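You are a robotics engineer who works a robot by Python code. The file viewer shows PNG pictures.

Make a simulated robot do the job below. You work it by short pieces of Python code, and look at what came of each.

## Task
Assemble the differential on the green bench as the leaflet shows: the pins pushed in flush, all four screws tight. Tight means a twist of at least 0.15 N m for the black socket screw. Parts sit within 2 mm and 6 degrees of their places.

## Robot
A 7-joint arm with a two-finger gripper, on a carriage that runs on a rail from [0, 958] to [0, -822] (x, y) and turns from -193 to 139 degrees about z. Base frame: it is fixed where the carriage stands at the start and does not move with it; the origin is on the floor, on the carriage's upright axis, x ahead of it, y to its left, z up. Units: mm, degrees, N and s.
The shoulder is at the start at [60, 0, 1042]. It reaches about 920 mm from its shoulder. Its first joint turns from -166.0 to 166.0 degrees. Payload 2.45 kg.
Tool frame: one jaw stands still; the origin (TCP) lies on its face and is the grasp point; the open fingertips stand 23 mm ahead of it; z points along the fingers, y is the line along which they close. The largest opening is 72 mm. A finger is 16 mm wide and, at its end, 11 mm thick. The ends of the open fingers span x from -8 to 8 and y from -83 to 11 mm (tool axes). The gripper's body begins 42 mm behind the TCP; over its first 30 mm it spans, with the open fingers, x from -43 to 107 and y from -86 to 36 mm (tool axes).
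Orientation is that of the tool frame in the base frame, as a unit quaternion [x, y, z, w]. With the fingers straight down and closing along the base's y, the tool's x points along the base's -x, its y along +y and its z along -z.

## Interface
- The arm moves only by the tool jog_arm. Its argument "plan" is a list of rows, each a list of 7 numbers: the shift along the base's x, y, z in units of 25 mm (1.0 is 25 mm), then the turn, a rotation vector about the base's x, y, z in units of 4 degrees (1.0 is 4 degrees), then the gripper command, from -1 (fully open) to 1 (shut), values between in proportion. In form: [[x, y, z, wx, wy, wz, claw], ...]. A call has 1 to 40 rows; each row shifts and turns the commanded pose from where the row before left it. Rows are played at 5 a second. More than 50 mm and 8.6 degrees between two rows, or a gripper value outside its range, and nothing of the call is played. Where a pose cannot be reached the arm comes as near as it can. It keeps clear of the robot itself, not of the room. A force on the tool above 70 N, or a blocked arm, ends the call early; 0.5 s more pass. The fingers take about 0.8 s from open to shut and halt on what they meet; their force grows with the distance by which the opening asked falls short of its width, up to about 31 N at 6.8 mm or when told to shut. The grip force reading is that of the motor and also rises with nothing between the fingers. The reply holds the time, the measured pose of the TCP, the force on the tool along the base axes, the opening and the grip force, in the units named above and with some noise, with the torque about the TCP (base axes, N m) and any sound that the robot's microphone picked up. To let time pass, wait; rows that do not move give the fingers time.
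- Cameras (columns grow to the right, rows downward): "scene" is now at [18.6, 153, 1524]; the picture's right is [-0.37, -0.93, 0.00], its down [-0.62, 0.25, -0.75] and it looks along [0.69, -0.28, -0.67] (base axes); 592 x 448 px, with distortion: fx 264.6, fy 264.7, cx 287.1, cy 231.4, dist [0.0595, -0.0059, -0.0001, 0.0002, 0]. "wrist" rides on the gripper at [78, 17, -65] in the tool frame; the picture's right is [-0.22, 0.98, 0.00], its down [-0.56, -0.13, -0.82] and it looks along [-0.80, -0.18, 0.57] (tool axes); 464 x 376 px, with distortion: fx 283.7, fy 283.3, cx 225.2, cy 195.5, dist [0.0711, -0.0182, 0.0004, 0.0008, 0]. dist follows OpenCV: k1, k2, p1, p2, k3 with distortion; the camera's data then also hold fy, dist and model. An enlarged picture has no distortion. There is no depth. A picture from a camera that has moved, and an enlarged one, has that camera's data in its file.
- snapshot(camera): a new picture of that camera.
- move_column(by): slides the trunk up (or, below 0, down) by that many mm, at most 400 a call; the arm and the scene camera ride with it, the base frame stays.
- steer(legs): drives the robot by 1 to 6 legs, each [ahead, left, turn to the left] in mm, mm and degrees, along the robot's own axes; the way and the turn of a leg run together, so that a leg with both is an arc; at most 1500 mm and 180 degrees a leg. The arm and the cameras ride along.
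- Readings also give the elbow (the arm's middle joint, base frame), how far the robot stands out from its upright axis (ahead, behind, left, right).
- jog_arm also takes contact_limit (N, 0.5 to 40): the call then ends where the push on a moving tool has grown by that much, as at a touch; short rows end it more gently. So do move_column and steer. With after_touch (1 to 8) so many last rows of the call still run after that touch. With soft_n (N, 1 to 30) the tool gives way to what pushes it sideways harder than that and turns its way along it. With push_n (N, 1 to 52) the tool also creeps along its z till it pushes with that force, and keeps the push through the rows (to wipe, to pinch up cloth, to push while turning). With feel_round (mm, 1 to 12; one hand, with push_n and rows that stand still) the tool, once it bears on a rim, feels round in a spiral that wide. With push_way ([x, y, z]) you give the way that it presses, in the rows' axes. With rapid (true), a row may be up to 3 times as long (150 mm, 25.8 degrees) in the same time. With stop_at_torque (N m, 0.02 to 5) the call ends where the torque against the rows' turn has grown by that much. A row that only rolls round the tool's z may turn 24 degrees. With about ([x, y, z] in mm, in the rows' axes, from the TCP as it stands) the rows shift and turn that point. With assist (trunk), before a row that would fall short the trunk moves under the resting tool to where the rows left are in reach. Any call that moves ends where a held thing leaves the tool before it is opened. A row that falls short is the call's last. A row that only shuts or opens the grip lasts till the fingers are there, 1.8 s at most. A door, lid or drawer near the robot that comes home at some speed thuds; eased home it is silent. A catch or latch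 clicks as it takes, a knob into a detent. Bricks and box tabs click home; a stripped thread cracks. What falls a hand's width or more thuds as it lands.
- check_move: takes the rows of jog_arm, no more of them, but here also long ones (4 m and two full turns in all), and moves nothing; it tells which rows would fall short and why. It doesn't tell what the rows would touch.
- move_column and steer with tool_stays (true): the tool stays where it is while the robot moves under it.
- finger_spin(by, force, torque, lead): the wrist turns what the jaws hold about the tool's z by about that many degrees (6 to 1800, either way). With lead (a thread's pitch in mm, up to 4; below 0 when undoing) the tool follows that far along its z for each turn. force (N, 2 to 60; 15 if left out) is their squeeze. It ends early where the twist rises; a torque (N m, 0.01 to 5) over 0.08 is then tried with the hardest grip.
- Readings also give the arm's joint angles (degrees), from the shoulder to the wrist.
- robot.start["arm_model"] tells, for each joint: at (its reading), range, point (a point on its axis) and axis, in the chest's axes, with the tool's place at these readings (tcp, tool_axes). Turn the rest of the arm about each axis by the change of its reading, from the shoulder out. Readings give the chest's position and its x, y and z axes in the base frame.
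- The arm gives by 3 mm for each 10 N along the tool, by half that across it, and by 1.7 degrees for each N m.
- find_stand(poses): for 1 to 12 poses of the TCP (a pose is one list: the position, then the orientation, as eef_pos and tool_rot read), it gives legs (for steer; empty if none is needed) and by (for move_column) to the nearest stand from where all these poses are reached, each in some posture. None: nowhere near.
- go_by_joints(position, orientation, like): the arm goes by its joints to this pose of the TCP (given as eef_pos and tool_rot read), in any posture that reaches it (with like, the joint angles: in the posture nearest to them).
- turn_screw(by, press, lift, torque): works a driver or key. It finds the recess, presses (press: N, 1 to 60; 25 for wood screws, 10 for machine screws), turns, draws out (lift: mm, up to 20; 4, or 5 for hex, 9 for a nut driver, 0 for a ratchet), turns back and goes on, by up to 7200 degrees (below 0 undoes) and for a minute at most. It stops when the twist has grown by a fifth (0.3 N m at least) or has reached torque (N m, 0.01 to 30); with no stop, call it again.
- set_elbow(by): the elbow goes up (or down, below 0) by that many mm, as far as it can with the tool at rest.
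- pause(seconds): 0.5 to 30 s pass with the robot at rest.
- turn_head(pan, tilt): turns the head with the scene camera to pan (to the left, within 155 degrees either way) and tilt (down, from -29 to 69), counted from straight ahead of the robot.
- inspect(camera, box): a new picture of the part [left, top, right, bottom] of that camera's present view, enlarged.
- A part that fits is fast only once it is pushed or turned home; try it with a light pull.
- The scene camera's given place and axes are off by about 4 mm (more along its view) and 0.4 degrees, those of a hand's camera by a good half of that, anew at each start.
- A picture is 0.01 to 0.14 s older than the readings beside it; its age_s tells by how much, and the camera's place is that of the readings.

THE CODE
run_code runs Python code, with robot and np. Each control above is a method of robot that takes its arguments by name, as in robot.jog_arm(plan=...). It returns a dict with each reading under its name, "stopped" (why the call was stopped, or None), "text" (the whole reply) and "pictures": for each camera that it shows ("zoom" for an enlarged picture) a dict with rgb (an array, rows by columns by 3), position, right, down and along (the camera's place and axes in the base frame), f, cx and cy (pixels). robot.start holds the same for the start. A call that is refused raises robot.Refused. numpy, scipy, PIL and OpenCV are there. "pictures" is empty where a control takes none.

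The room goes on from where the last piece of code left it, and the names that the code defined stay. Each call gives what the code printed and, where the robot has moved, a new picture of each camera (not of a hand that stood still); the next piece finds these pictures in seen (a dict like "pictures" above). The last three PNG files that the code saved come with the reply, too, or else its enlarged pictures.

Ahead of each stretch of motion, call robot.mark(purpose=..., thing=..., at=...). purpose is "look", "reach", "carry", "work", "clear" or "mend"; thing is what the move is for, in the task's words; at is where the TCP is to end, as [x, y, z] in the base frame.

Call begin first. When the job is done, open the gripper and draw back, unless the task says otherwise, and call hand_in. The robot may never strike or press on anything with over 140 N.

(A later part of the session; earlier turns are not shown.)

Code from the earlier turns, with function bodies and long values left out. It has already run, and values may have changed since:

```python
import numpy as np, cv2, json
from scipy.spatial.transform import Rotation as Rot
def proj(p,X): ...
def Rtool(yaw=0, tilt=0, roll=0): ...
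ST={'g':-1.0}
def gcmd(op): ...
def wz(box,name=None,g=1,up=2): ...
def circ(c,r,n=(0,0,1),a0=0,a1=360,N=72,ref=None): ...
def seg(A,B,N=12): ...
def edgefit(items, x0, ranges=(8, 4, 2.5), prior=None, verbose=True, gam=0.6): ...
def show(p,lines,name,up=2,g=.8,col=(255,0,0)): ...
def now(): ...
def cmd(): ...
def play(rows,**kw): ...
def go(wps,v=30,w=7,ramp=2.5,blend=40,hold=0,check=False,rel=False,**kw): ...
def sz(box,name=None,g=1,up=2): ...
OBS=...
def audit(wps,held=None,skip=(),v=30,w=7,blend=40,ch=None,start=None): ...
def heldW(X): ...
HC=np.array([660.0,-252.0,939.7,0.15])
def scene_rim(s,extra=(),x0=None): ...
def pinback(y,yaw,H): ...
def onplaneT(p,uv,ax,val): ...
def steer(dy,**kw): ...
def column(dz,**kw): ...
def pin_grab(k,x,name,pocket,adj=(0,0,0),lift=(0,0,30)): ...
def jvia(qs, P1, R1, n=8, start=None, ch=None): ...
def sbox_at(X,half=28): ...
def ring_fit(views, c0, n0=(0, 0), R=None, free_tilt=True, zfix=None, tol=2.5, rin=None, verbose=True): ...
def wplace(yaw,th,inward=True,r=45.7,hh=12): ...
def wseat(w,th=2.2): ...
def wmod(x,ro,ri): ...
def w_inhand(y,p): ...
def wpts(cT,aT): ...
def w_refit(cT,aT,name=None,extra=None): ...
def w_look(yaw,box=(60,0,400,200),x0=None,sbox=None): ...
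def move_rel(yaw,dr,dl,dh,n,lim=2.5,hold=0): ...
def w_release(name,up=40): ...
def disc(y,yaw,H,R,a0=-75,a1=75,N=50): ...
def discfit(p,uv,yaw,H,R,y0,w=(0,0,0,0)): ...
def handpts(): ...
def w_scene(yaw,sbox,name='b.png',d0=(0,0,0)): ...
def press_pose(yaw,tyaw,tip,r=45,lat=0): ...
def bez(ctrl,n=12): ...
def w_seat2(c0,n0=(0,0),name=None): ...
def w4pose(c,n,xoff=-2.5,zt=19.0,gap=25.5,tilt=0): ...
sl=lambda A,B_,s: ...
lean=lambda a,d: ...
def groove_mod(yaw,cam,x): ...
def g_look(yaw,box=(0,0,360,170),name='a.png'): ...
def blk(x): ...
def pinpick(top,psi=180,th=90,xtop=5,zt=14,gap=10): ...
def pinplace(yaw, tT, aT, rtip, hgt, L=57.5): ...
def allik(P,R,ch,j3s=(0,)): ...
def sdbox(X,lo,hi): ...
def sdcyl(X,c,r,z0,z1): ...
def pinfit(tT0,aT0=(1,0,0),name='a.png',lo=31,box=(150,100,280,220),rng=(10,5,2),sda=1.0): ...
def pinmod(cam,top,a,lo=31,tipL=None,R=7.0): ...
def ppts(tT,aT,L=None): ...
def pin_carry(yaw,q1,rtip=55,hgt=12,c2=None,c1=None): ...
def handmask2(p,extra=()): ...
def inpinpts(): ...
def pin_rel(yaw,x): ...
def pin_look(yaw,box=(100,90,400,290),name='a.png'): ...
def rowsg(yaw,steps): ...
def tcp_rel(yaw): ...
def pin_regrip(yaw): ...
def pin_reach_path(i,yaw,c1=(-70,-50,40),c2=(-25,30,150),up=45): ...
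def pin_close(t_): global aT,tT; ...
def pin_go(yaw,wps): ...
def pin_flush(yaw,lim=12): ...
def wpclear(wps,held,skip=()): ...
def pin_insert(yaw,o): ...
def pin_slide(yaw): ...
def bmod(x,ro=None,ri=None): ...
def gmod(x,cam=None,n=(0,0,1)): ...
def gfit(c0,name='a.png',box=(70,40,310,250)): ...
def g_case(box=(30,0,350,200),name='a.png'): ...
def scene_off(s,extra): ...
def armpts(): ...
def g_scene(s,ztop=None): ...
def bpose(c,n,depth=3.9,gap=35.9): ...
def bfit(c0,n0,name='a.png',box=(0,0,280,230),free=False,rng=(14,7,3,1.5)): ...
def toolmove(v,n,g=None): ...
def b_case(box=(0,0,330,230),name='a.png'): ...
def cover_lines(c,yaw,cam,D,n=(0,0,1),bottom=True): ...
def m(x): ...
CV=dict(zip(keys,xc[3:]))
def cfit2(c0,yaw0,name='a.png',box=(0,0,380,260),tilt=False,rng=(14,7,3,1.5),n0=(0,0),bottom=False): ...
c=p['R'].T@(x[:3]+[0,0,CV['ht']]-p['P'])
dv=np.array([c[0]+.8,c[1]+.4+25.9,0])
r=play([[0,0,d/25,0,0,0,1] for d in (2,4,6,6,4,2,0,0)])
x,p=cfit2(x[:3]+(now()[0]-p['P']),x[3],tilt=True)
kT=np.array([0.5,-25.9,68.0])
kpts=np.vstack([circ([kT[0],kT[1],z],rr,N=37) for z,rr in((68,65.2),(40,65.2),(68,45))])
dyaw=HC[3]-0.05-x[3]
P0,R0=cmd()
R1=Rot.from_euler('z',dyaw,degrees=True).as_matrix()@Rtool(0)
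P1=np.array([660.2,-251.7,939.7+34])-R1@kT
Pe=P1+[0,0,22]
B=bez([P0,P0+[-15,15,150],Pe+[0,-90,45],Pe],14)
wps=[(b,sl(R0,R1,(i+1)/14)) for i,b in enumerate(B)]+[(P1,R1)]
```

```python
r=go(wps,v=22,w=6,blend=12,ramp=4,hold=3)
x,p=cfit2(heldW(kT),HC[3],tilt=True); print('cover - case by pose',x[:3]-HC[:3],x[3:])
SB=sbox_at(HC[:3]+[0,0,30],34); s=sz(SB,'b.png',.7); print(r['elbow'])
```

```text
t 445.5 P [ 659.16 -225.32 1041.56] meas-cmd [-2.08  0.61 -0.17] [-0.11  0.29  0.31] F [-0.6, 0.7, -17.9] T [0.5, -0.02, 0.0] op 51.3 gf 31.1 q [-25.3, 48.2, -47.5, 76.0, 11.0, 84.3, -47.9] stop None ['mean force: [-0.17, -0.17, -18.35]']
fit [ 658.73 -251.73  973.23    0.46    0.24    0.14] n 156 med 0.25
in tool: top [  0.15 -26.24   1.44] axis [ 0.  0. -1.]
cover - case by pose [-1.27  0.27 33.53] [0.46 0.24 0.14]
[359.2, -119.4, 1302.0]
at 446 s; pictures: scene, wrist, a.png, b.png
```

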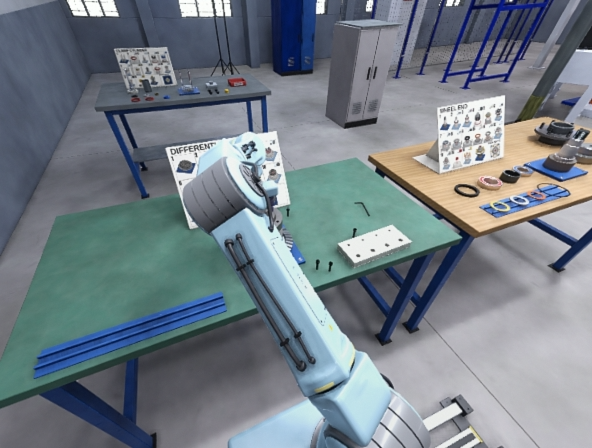

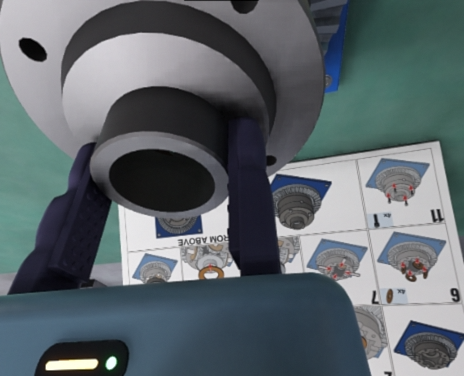

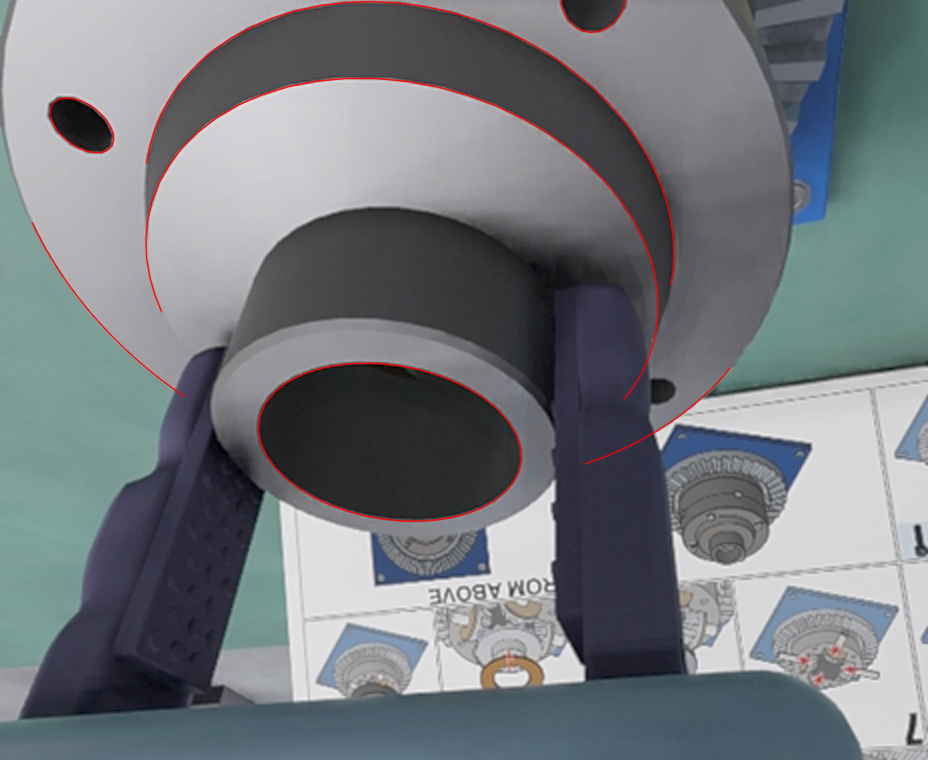

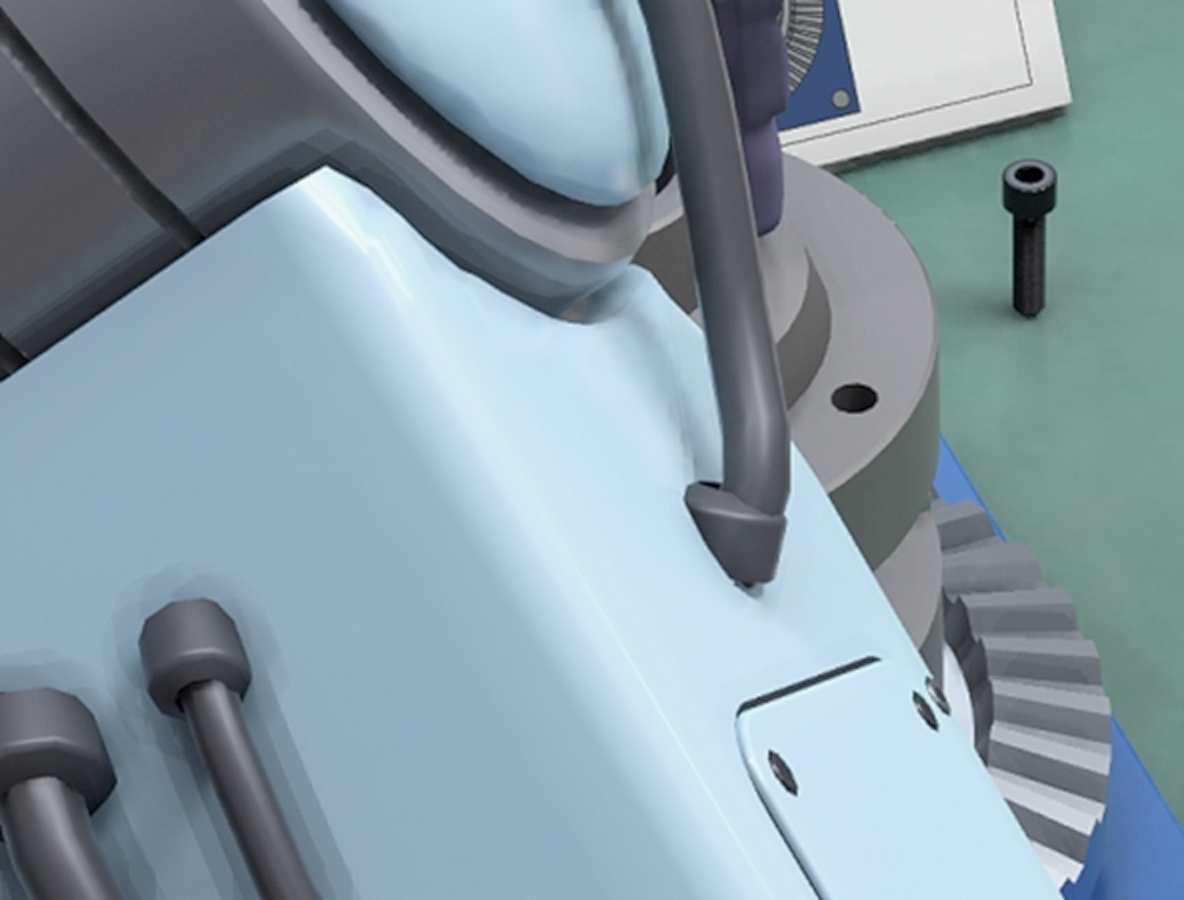

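```python
res=[]
for k in range(4):
    s=sz(SB); H_,W_=s['rgb'].shape[:2]; mk=np.zeros((H_,W_),np.uint8)
    cv2.fillPoly(mk,[(np.array([(800,100),(795,430),(945,690),(1184,900),(1184,100)])/2).astype(np.int32)],1); s['mask']=mk
    zb=heldW(kT)[2]; off=np.array([.5,-1.08,0])
    def m(x):
        c=np.array([x[0],x[1],zb]); L,H=cover_lines(c,HC[3]+.3,s['position'],CV)
        v=s['position']-c; v[2]=0
        return [circ(c+[0,0,CV['hf']-.7],65.2,a0=40,a1=150,N=40,ref=v),circ(c,65.2,a0=35,a1=75,N=16,ref=v),circ(c+[0,0,CV['hf']],CV['r1'],a0=45,a1=110,N=24,ref=v),H[3]]
    xx=edgefit([(s,m)],HC[:2]+off[:2],(8,4,2),verbose=False)
    v=s['position']-HC[:3]; v[2]=0; v/=np.linalg.norm(v); t=np.array([-v[1],v[0],0])
    m2=lambda x:[circ(HC[:3]+off+t*x[0],65.2,a0=58,a1=85,N=16,ref=v)]
    x2=edgefit([(s,m2)],[0.],(6,3,2),verbose=False); res.append(np.r_[xx-off[:2]-HC[:2],x2])
print(np.array(res),t); show(s,m(xx)+m2(x2),'b.png',g=.7)
r0=robot.snapshot(camera='wrist'); print([k for k in r0]); print([robot.snapshot(camera='wrist')['pictures']['wrist']['position'] for k in range(3)])
```

```text
[[-1.46  0.19  0.62]
 [-1.46  0.18  0.62]
 [-1.46  0.18  0.63]
 [-1.46  0.18  0.61]] [-0.25 -0.97  0.  ]
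['stopped', 'text', 'taken', 'pictures']
[array([ 581.5, -208. , 1107. ]), array([ 581.5, -208. , 1107. ]), array([ 581.5, -208. , 1107. ])]
at 446 s; pictures: b.png
```

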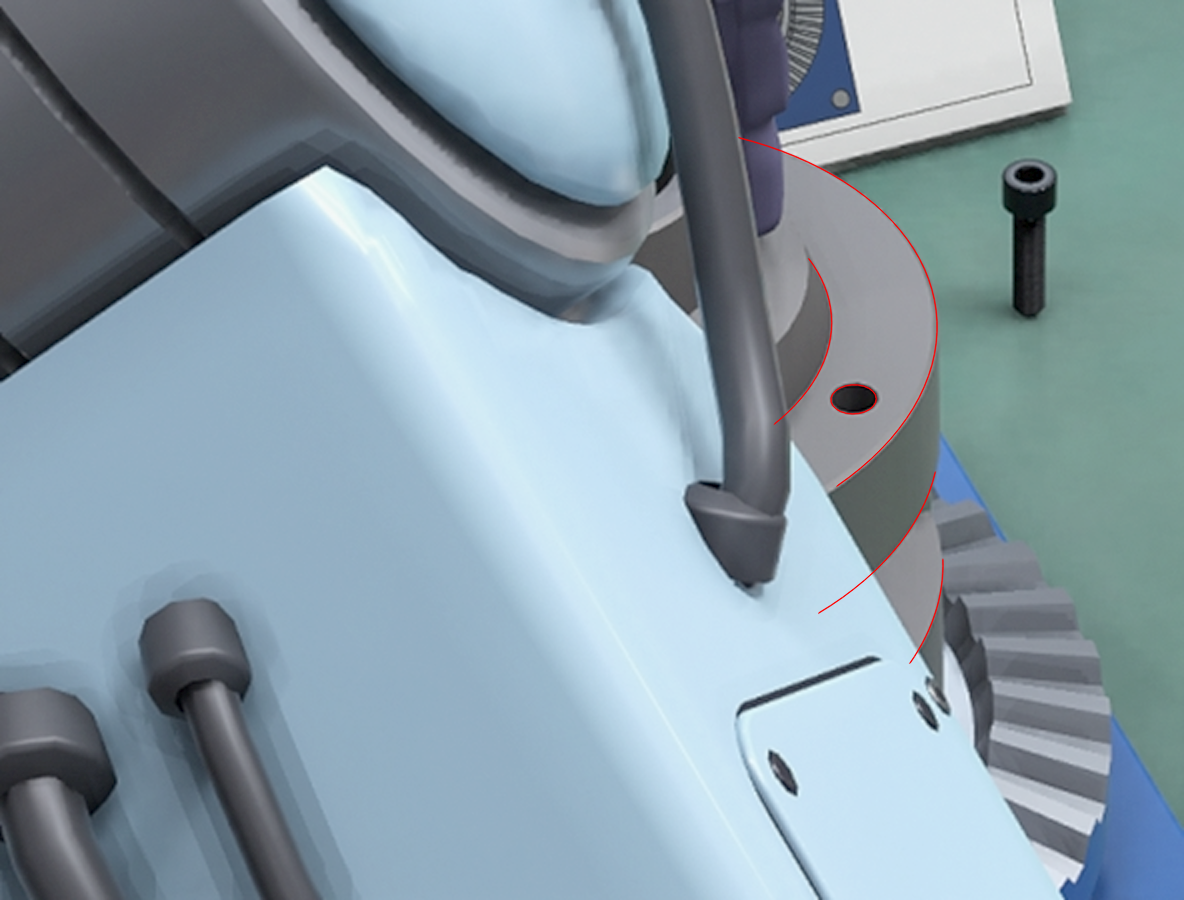

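```python
rows=[[1.6/25/3,-.3/25/3,-8/25/3,0,-.15/4/3,-.3/4/3,1]]*3+move_rel(0,0,0,-8,6)+move_rel(0,0,0,-12,7)+move_rel(0,0,0,-7,7)
r=play(rows,contact_limit=4)
print('bottom - case',heldW(kT)-HC[:3]); s=sz(SB,'b.png',.7)
```

```text
t 448.6 P [ 661.46 -224.79 1024.93] meas-cmd [-0.65  1.22 18.25] [-0.09  0.15 -0.13] F [0.6, 0.4, -19.3] T [0.47, -0.04, 0.04] op 51.3 gf 31.0 q [-25.0, 49.4, -46.8, 76.9, 12.8, 81.7, -47.0] stop stopped in row 13: the force on the tool changed by as much as was asked; the commanded pose now lies on the row's line, as far along as the tool got []
bottom - case [ 0.61  1.2  17.27]
at 449 s; pictures: scene, wrist, b.png
```

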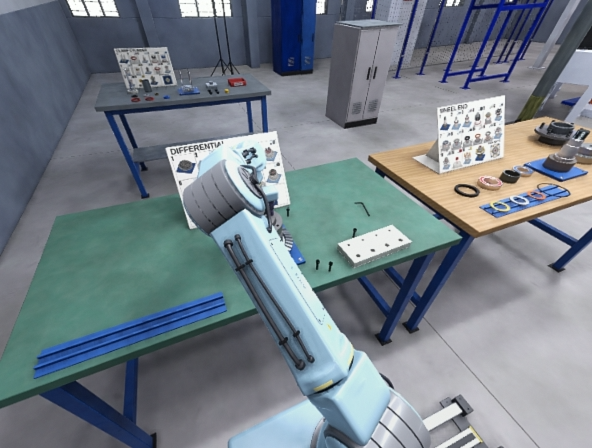

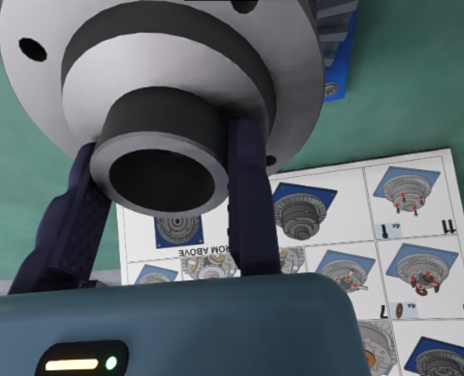

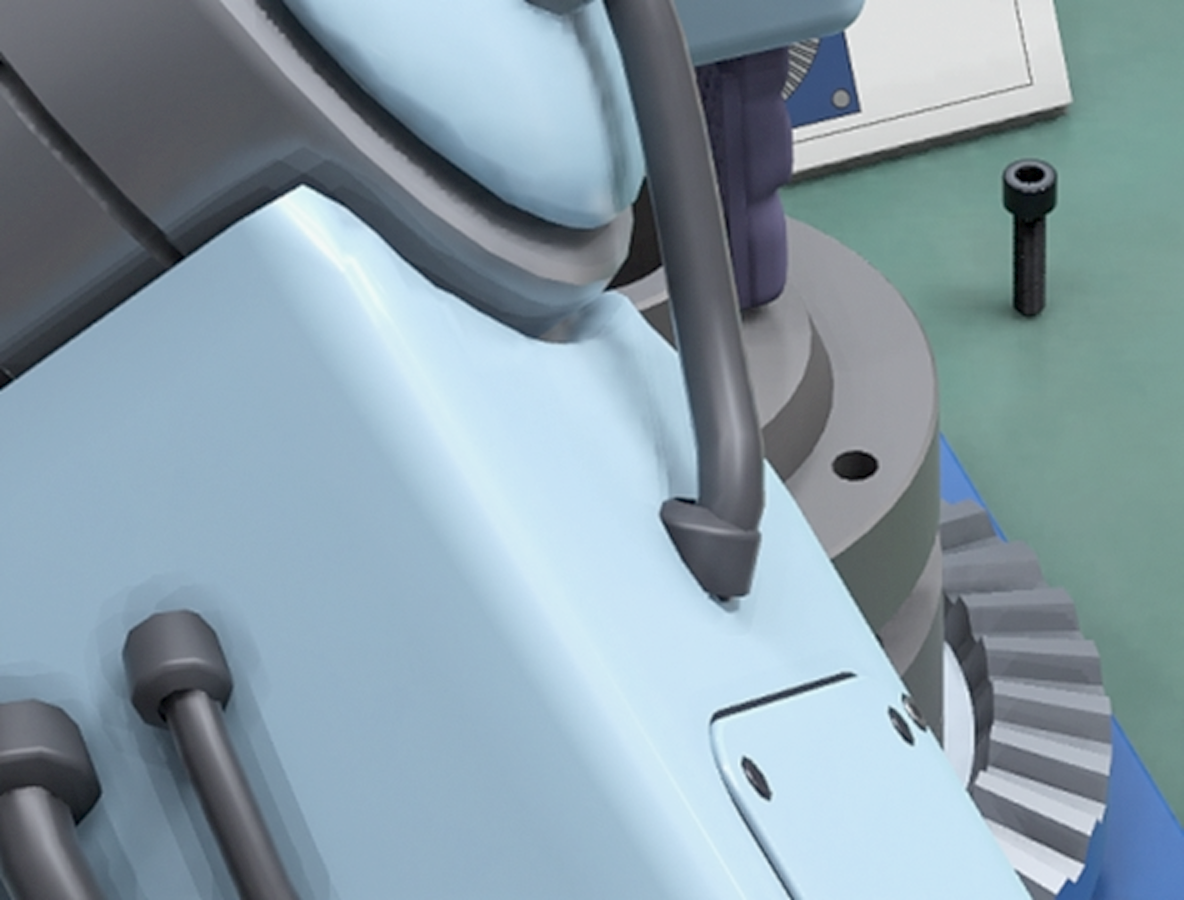

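```python
def cov_contact(r,F0=np.array([0,0,-18.7]),T0=np.array([.48,-.01,0])):
    t=r['text']; import re
    m=re.search(r'mean force: \[(.*?)\]',t); F=np.array(eval(m.group(1))) if m else np.array(r['ft_force']); F=F-F0; T=np.array(r['torque'])-T0
    c=heldW(kT); P=now()[0]; print('dF',F,'dT',T,'bottom-case',c-HC[:3])
    if F[2]>1.5:
        dz=(c[2]-P[2])/1000; x=(dz*F[0]-T[1])/F[2]*1000; y=(T[0]+dz*F[1])/F[2]*1000; print(' contact at',np.array([x,y])+P[:2]-c[:2])
r=play(move_rel(0,-.3,-1.0,-3,4,hold=3)); cov_contact(r)
```

```text
t 450.1 P [ 661.73 -226.47 1021.47] meas-cmd [ 0.7  -0.86 -0.57] [-0.02  0.19  0.02] F [-1.3, 0.4, -19.2] T [0.51, 0.07, -0.01] op 51.3 gf 30.7 q [-24.8, 49.7, -46.6, 76.9, 13.0, 81.5, -47.1] stop None ['mean force: [-1.7, 0.27, -17.88]']
dF [-1.7   0.27  0.82] dT [ 0.03  0.08 -0.01] bottom-case [ 0.66 -0.52 13.83]
at 450 s; pictures: scene, wrist
```

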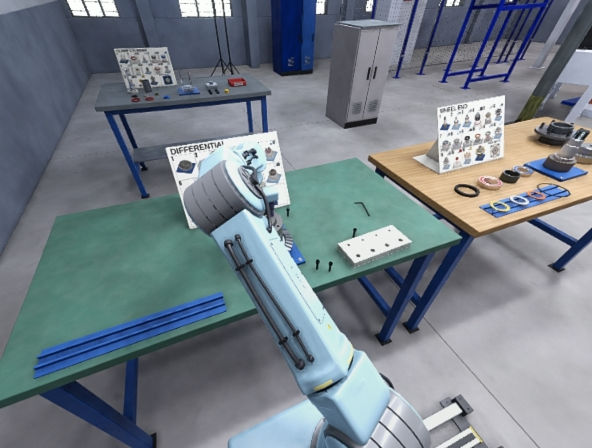

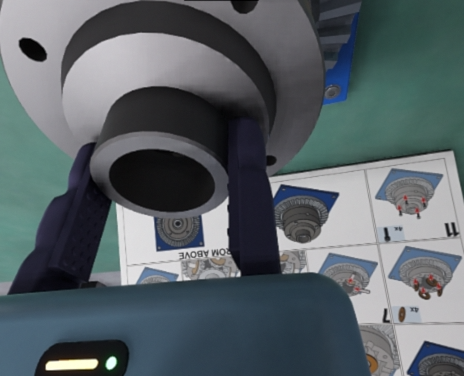

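```python
r=play(move_rel(0,-.9,0.2,-2,2)+move_rel(0,0,0,-6,5,hold=3),contact_limit=7); cov_contact(r)
```

```text
t 452.3 P [ 660.17 -227.03 1013.55] meas-cmd [-0.25 -1.64 -0.37] [ 0.   -0.05  0.08] F [-0.4, 0.9, -19.0] T [0.52, -0.02, 0.01] op 51.3 gf 30.8 q [-24.9, 49.7, -46.4, 78.2, 14.0, 79.7, -47.0] stop None ['mean force: [0.83, 0.52, -18.69]']
dF [0.83 0.52 0.01] dT [ 0.04 -0.01  0.01] bottom-case [-0.63 -1.05  5.9 ]
at 452 s; pictures: scene, wrist
```

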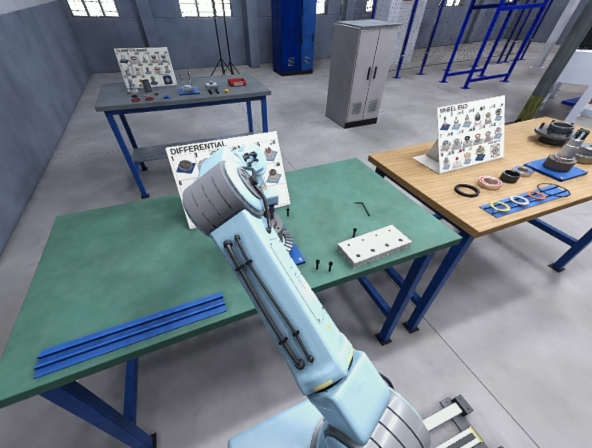

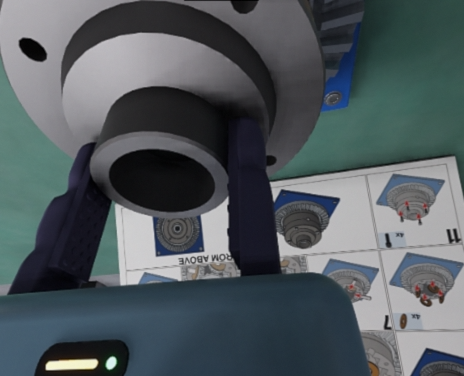

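```python
r=play(move_rel(0,.4,0.6,-3,3)+move_rel(0,0,0,-7,8,hold=2),contact_limit=16); cov_contact(r)
s=sz(SB,'b.png',.7)
```

```text
t 455.1 P [ 660.32 -225.86 1006.92] meas-cmd [-0.51 -0.61  3.92] [ 0.07 -0.06  0.12] F [-0.2, 1.0, -5.5] T [0.71, -0.01, 0.06] op 51.3 gf 30.7 q [-24.8, 50.2, -46.0, 78.3, 14.6, 79.0, -46.8] stop None ['mean force: [0.37, 1.05, -6.6]']
dF [ 0.37  1.05 12.1 ] dT [0.23 0.   0.06] bottom-case [-0.43  0.21 -0.76]
 contact at [-1.33 39.05]
at 455 s; pictures: scene, wrist, b.png
```

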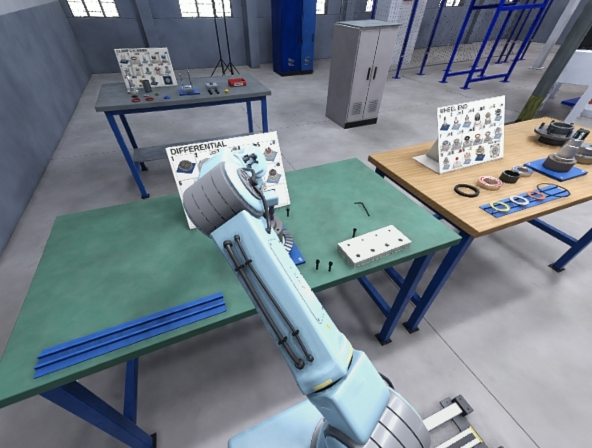

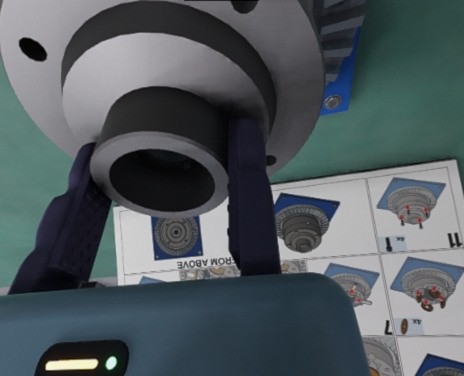

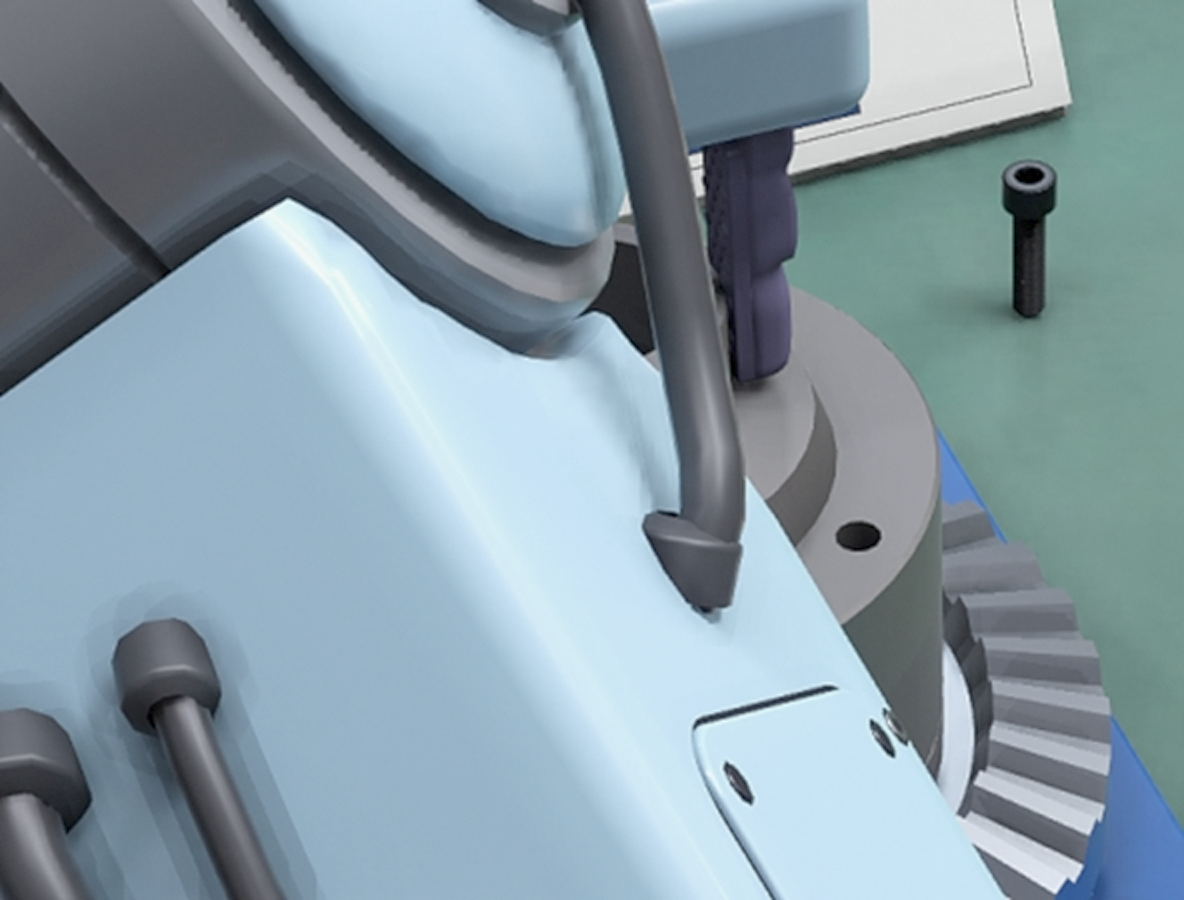

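```python
OBS['cover']=lambda X:np.minimum.reduce([sdcyl(X,HC,65.3,939,967.7),sdcyl(X,HC,44,939,980),sdcyl(X,HC,26,939,1006.7)])
for k in ('gear','block','set0','set90','set-90','set-180'): OBS.pop(k,None)
SC={'s1':np.array([511.8,-387.6,891.]),'s2':np.array([489.3,-422.0,891.]),'s3':np.array([810,-402,891.]),'s4':np.array([599,-580,891.])}
def spose(top,yaw,tilt=0,gap=9.5,depth=5.5): R=Rtool(yaw,tilt); return top-R@np.array([0,-gap,23-depth]),R
Pp,Rp=spose(SC['s1'],45,gap=10); Ph=Pp+[0,0,16]
robot.mark(purpose='clear',thing='cover',at=(cmd()[0]+[0,0,40]).round().tolist())
r=play([[0,0,0,0,0,0,gcmd(60)],[0,0,3/25,0,0,0,gcmd(60)]]); P0,R0=cmd(); Pa=P0+[0,3,34]
B=bez([Pa,Pa+[-80,-70,25],Ph+[0,0,130],Ph],12)
wps=[(P0+[0,2.5,5],R0),(Pa,R0)]+[(b,sl(R0,Rp,min(1,(i+1)/9)),gcmd(max(22,56-6*i))) for i,b in enumerate(B)]
qe=audit(wps,v=30,w=7,blend=10)
```

```text
t 457.4 P [ 660.25 -226.04 1007.19] meas-cmd [-0.5  -0.72 -0.23] [ 0.12 -0.06 -0.05] F [-0.3, 3.3, 1.3] T [0.1, -0.03, 0.01] op 59.5 gf 0.0 q [-24.8, 50.2, -45.8, 78.4, 14.5, 78.7, -46.6] stop None []
14 rows; maxstep [2. 3. 0. 5. 6. 4. 9.] ikerr 0.0 minJ6 51.0 end [ -14.   44.  -46.  113.   33.   51. -118.] 
 {'finger': ('cover', 2.4, 0), 'body': ('cover', 48.0, 0), 'wrist': ('cover', 86.0, 0), 'arm': ('cover', 125.6, 0)}
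every row is in reach
at 457 s; pictures: scene, wrist
```

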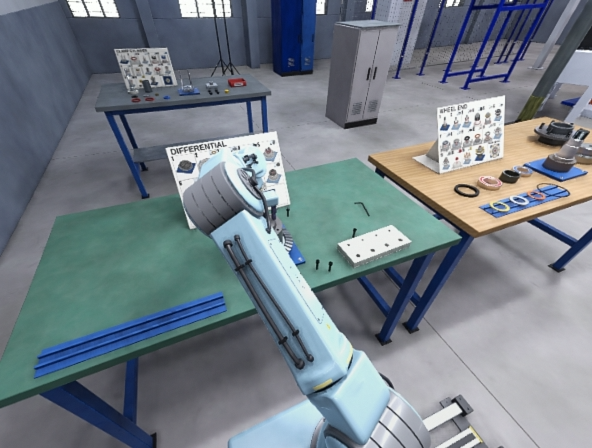

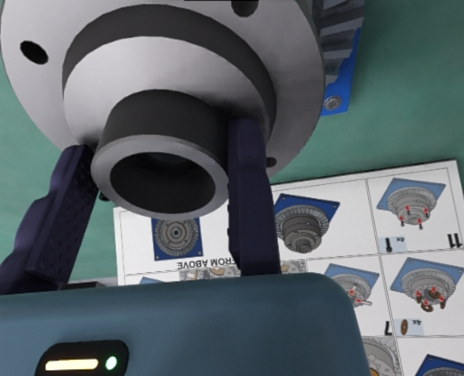

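```python
x,p=cfit2(HC[:3],HC[3],tilt=True,name='c.png'); print(x[:3]-HC[:3],x[3:])
robot.mark(purpose='reach',thing='screw',at=Pp.round().tolist())
r=go(wps,v=30,w=7,blend=10,ramp=3.5,hold=1)
SD=dict(rh=6.5,hh=8.0,rs=3.9,L=41.0)
def sil(cam,c,a,R,t0,t1,N=12):
    v=c-cam; v=v-a*(v@a); D=np.linalg.norm(v); v/=D; t=np.cross(a,v); b=np.arcsin(R/D)
    return [seg(c-a*t0+R*(sg*t*np.cos(b)-v*np.sin(b)),c-a*t1+R*(sg*t*np.cos(b)-v*np.sin(b)),N) for sg in(1,-1)]
def smod(cam,top,a,D=None,shank=True,tip=True):
    D=D or SD; a=np.array(a,float); a/=np.linalg.norm(a); top=np.array(top,float); v=cam-top; v=v-a*(v@a); v/=np.linalg.norm(v)
    L=[circ(top-a*.25,D['rh']-.15,a,105,255,16,v),circ(top-a*D['hh'],D['rh'],a,-75,-45,5,v),circ(top-a*D['hh'],D['rh'],a,45,75,5,v)]+sil(cam,top,a,D['rh'],1,D['hh']-1,6)
    if shank: L+=sil(cam,top,a,D['rs'],D['hh']+9,D['L']-2,14)
    if tip: L+=[circ(top-a*D['L'],D['rs']-.7,a,-50,50,8,v)]
    return L
p=wz([150,30,270,150]); show(p,smod(p['position'],SC['s1'],[0,0,1]),'a.png',g=.55)
s=sz(sbox_at(HC[:3]+[0,0,15],30),'b.png',.7)
```

```text
fit [ 660.66 -252.28  939.21   -0.27   -0.04   -0.07] n 165 med 0.25
in tool: top [ -0.68 -26.31   1.03] axis [ 0. -0. -1.]
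[ 0.66 -0.28 -0.49] [-0.27 -0.04 -0.07]
t 461.4 P [ 504.38 -379.89  923.04] meas-cmd [-0.44  0.8  -1.83] [ 0.12 -0.18 -0.1 ] F [0.2, 0.3, -0.2] T [-0.02, 0.02, 0.01] op 21.8 gf 0.0 q [-2.9, 38.5, -29.5, 113.0, 20.6, 42.2, -102.8] stop None []
at 461 s; pictures: scene, wrist, c.png, a.png, b.png
```

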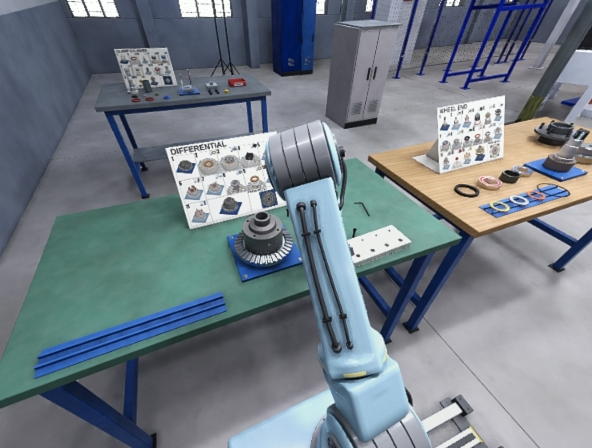

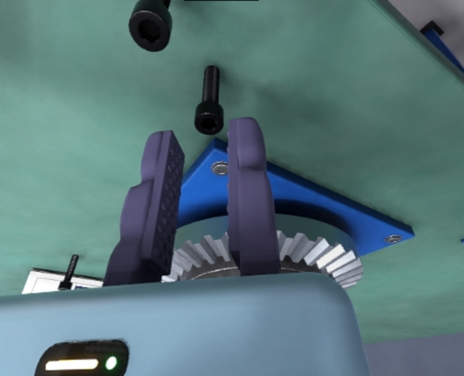

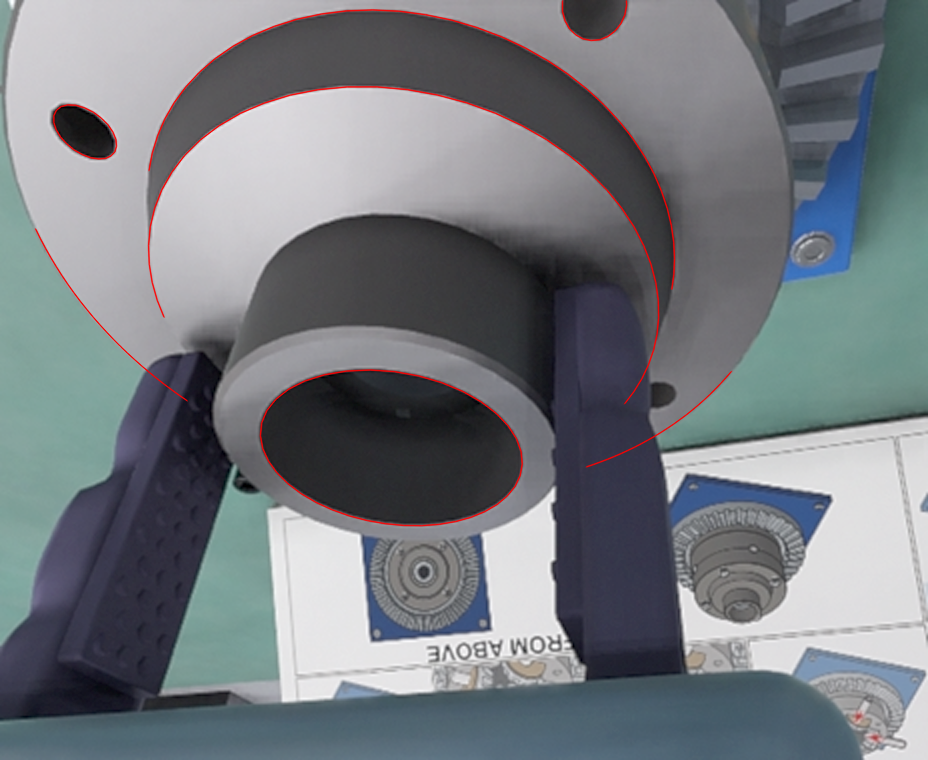

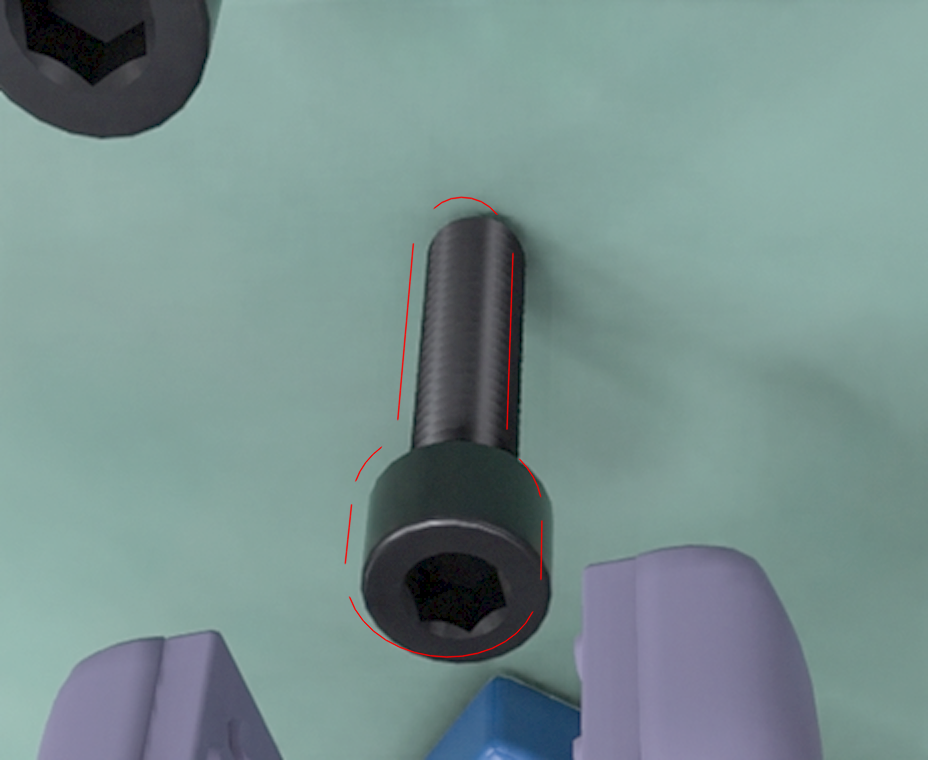

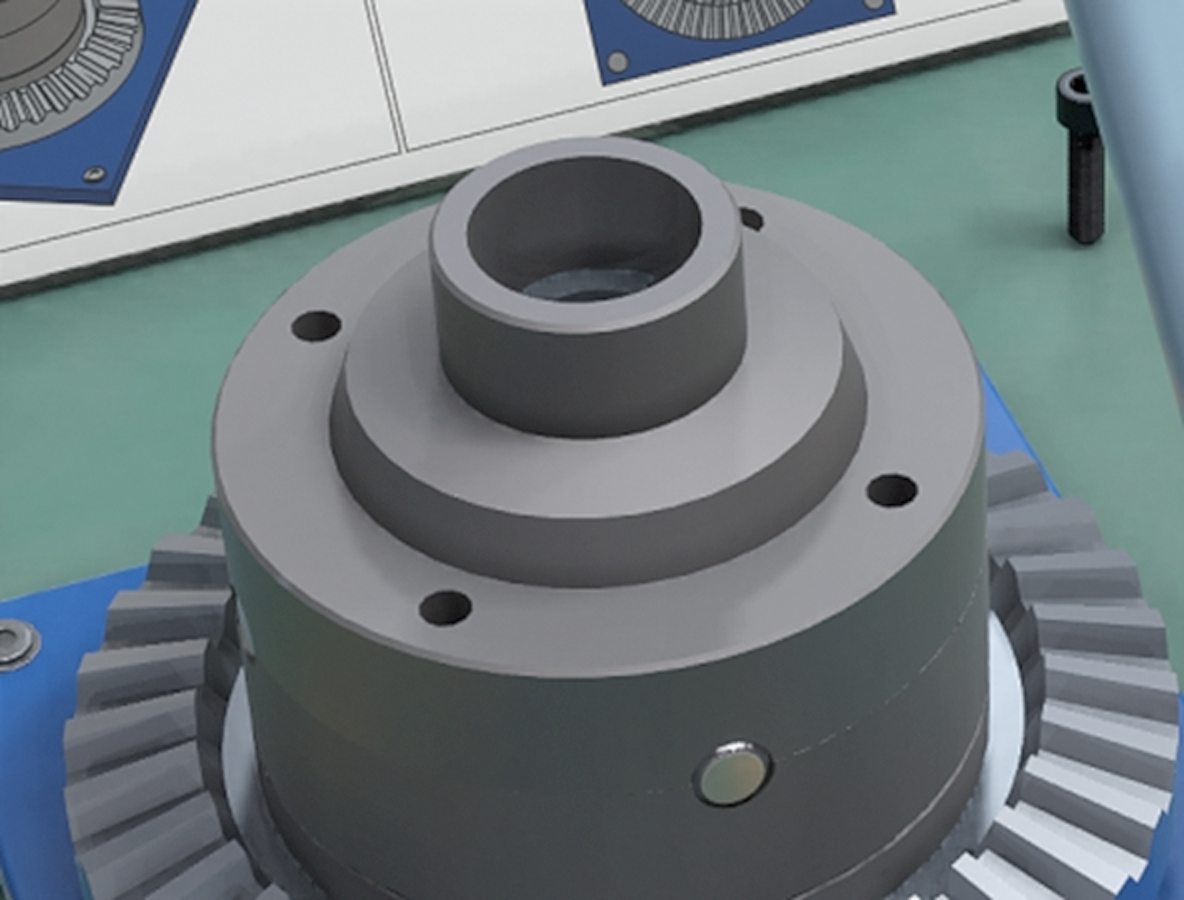

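```python
p['mask']=handmask2(p)
m=lambda x:smod(p['position'],[x[0],x[1],850+x[2]],[0,0,1],dict(rh=x[3],hh=x[4],rs=x[5],L=x[2]))
x=edgefit([(p,m)],[511.5,-386.8,40.5,6.4,8,3.8],(10,6,3,1.5)); show(p,m(x),'a.png',g=.55); xs=x
def mc(x):
    L,H=cover_lines(x[:3],x[3],s['position'],CV,bottom=False); return [L[0],L[2],L[3]]+L[4:]+[H[0],H[2],H[3]]
xx=edgefit([(s,mc)],np.r_[HC[:3]+[.5,-1,0],0],(8,4,2),prior=lambda x:(x[2]-HC[2])*20); show(s,mc(xx),'b.png',g=.7)
```

```text
fit [ 512.57 -386.09   40.2     6.39    8.      3.87] n 74 med 0.22
fit [ 656.98 -252.26  942.5    -0.1 ] n 236 med 0.25
at 461 s; pictures: a.png, b.png
```

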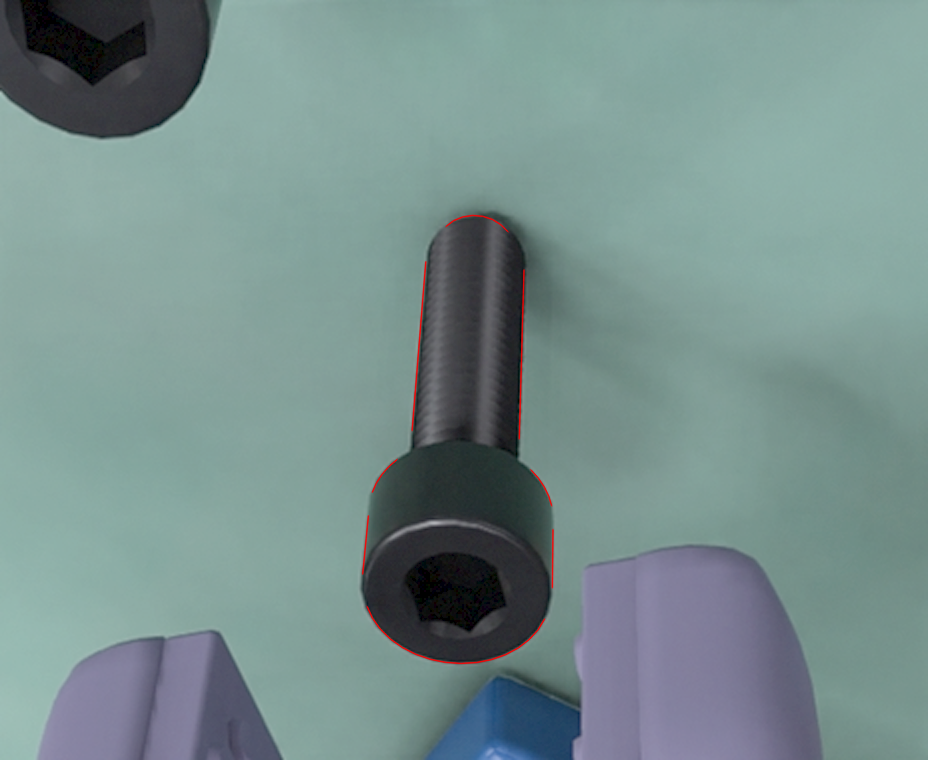

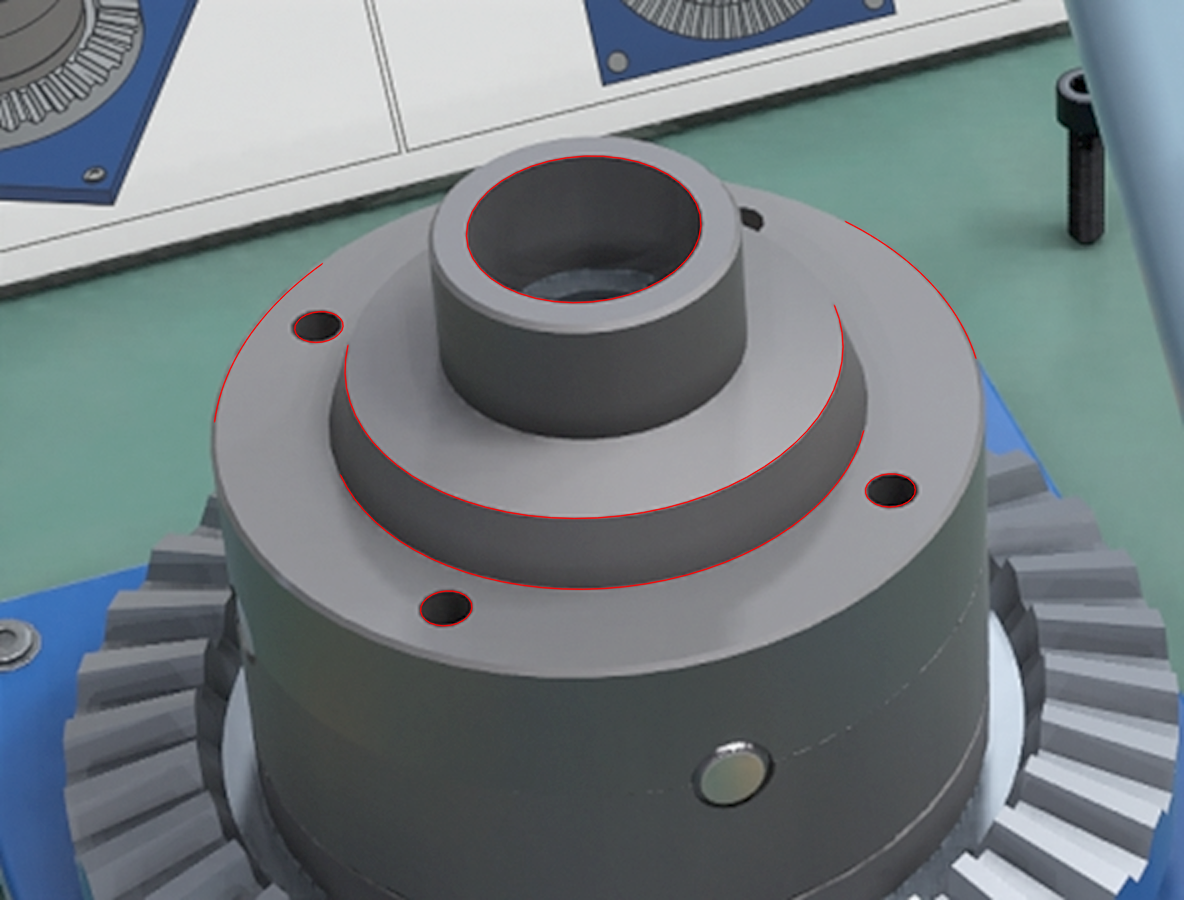

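```python
SD.update(rh=6.4,rs=3.87,L=40.2)
print(now(),cmd()[0],ST['g'])
p=wz([0,0,464,376],'a.png',g=.8,up=1)
s=sz([0,0,592,448],'b.png',g=.9,up=1)
print(p['rgb'].shape)
print(OBS.keys()); print(CV)
```

```text
(array([ 504.38, -379.89,  923.04]), array([[-0.71, -0.71,  0.  ],
       [-0.71,  0.71,  0.  ],
       [-0.  , -0.  , -1.  ]])) [ 504.66 -380.41  924.23] 0.38888888888888884
(380, 464, 3)
dict_keys(['bench', 'plate', 'ring', 'case', 'leaf', 'holder', 'rack', 's1', 's2', 's4', 's3', 'cover'])
{'hf': np.float64(28.038100346698148), 'r1': np.float64(45.498596754642065), 'r2': np.float64(41.753102024728456), 'hs': np.float64(40.193967847447226), 'rh': 25.8, 'ht': np.float64(66.94157074335128), 'rb': np.float64(19.26220865317744), 'rhole': np.float64(4.156242491798772)}
at 461 s; pictures: a.png, b.png
```

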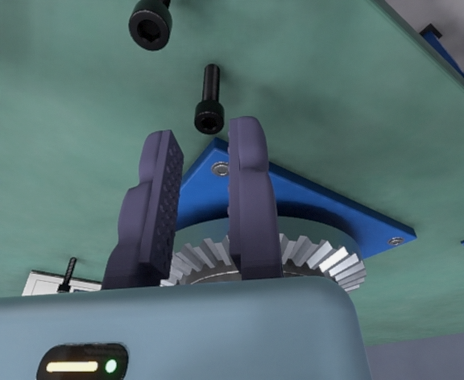

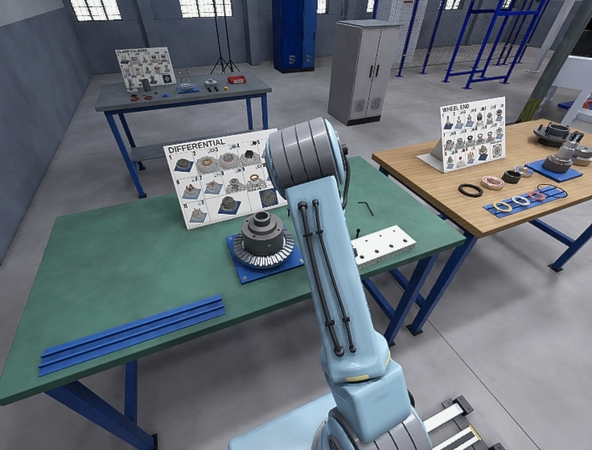

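```python
def sfit(top0,box=None,name='a.png',rng=(10,5,2.5,1.5),a0=(0,0,1),tilt=False,shank=True,tip=True,g=.6,zw=.0):
    p0=wz([0,0,464,376]); uv=proj(p0,np.array([top0,top0-np.array(a0)*40.]))
    c=uv.mean(0); 
    if box is None:
        hw=max(48,abs(uv[1]-uv[0]).max()/2+25); c[1]*=376/380.; box=[int(max(0,c[0]-hw*1.2)),int(max(0,c[1]-hw)),int(min(464,c[0]+hw*1.2)),int(min(376,c[1]+hw))]
    p=wz(box); p['mask']=handmask2(p)
    a0=np.array(a0,float)
    def ax(x): a=a0+np.r_[x[3:5]*np.pi/180,0]; return a/np.linalg.norm(a)
    m=lambda x: smod(p['position'],x[:3],ax(x),shank=shank,tip=tip)
    x=edgefit([(p,m)],np.r_[top0,0,0],rng,prior=lambda x:np.r_[x[3:]*(.3 if tilt else 30),(x[2]-top0[2])*zw]); show(p,m(x),name,g=g)
    print('top in tool',p['R'].T@(x[:3]-p['P']),'axis',p['R'].T@ax(x)); return x,p
x,p=sfit(np.array([512.6,-386.1,890.2]),zw=3)
```

```text
fit [ 512.54 -386.16  890.25    0.01   -0.18] n 73 med 0.03
top in tool [ -1.24 -10.17  32.8 ] axis [-0. -0. -1.]
at 461 s; pictures: a.png
```

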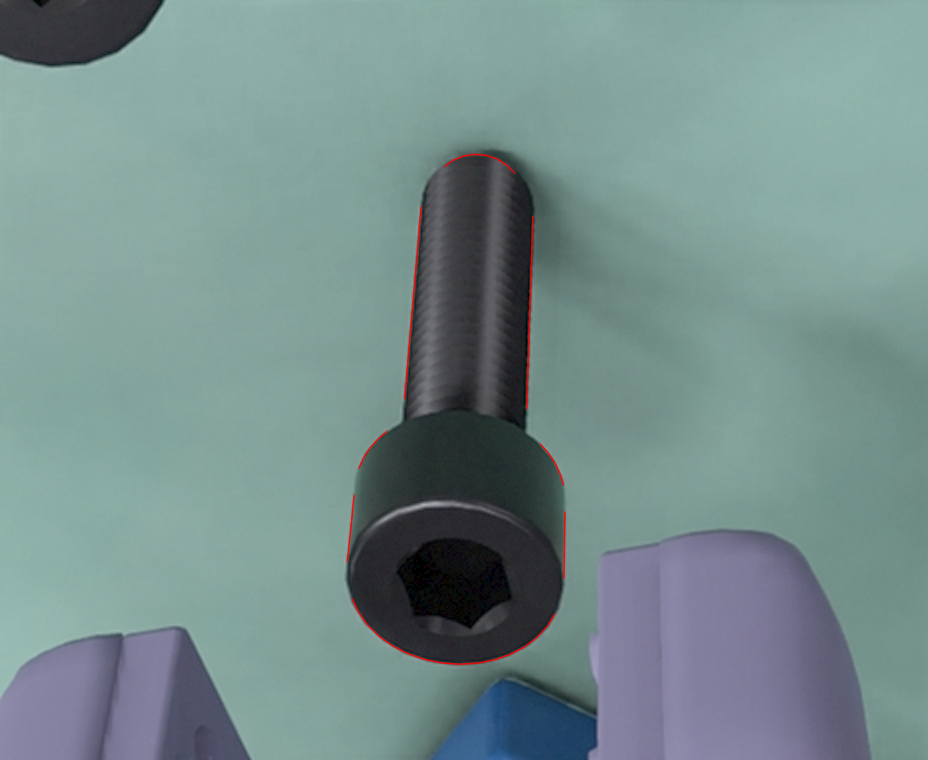

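```python
P,R=now(); robot.mark(purpose='reach',thing='screw',at=[float(a) for a in P+R@np.array([0.3,-2.1,17])])
rows=toolmove([0.2,-.9,9],2)+toolmove([0.1,-.8,5.5],2)+toolmove([0,-.4,2.5],2)+[[0,0,0,0,0,0,ST['g']]]
play(rows)
x,p=sfit(np.array([512.6,-386.1,890.2]),zw=3)
```

```text
t 462.8 P [ 505.69 -383.11  907.05] meas-cmd [-0.31 -1.27 -0.22] [ 0.12 -0.21 -0.05] F [0.2, -0.6, 0.0] T [0.01, -0.01, -0.05] op 21.8 gf 0.0 q [-1.2, 40.3, -27.9, 112.9, 22.4, 40.0, -103.5] stop None []
fit [ 513.21 -385.44  890.51    0.     -0.48] n 52 med 0.24
top in tool [-3.6  -6.94 16.57] axis [ 0.   -0.01 -1.  ]
at 463 s; pictures: scene, wrist, a.png
```

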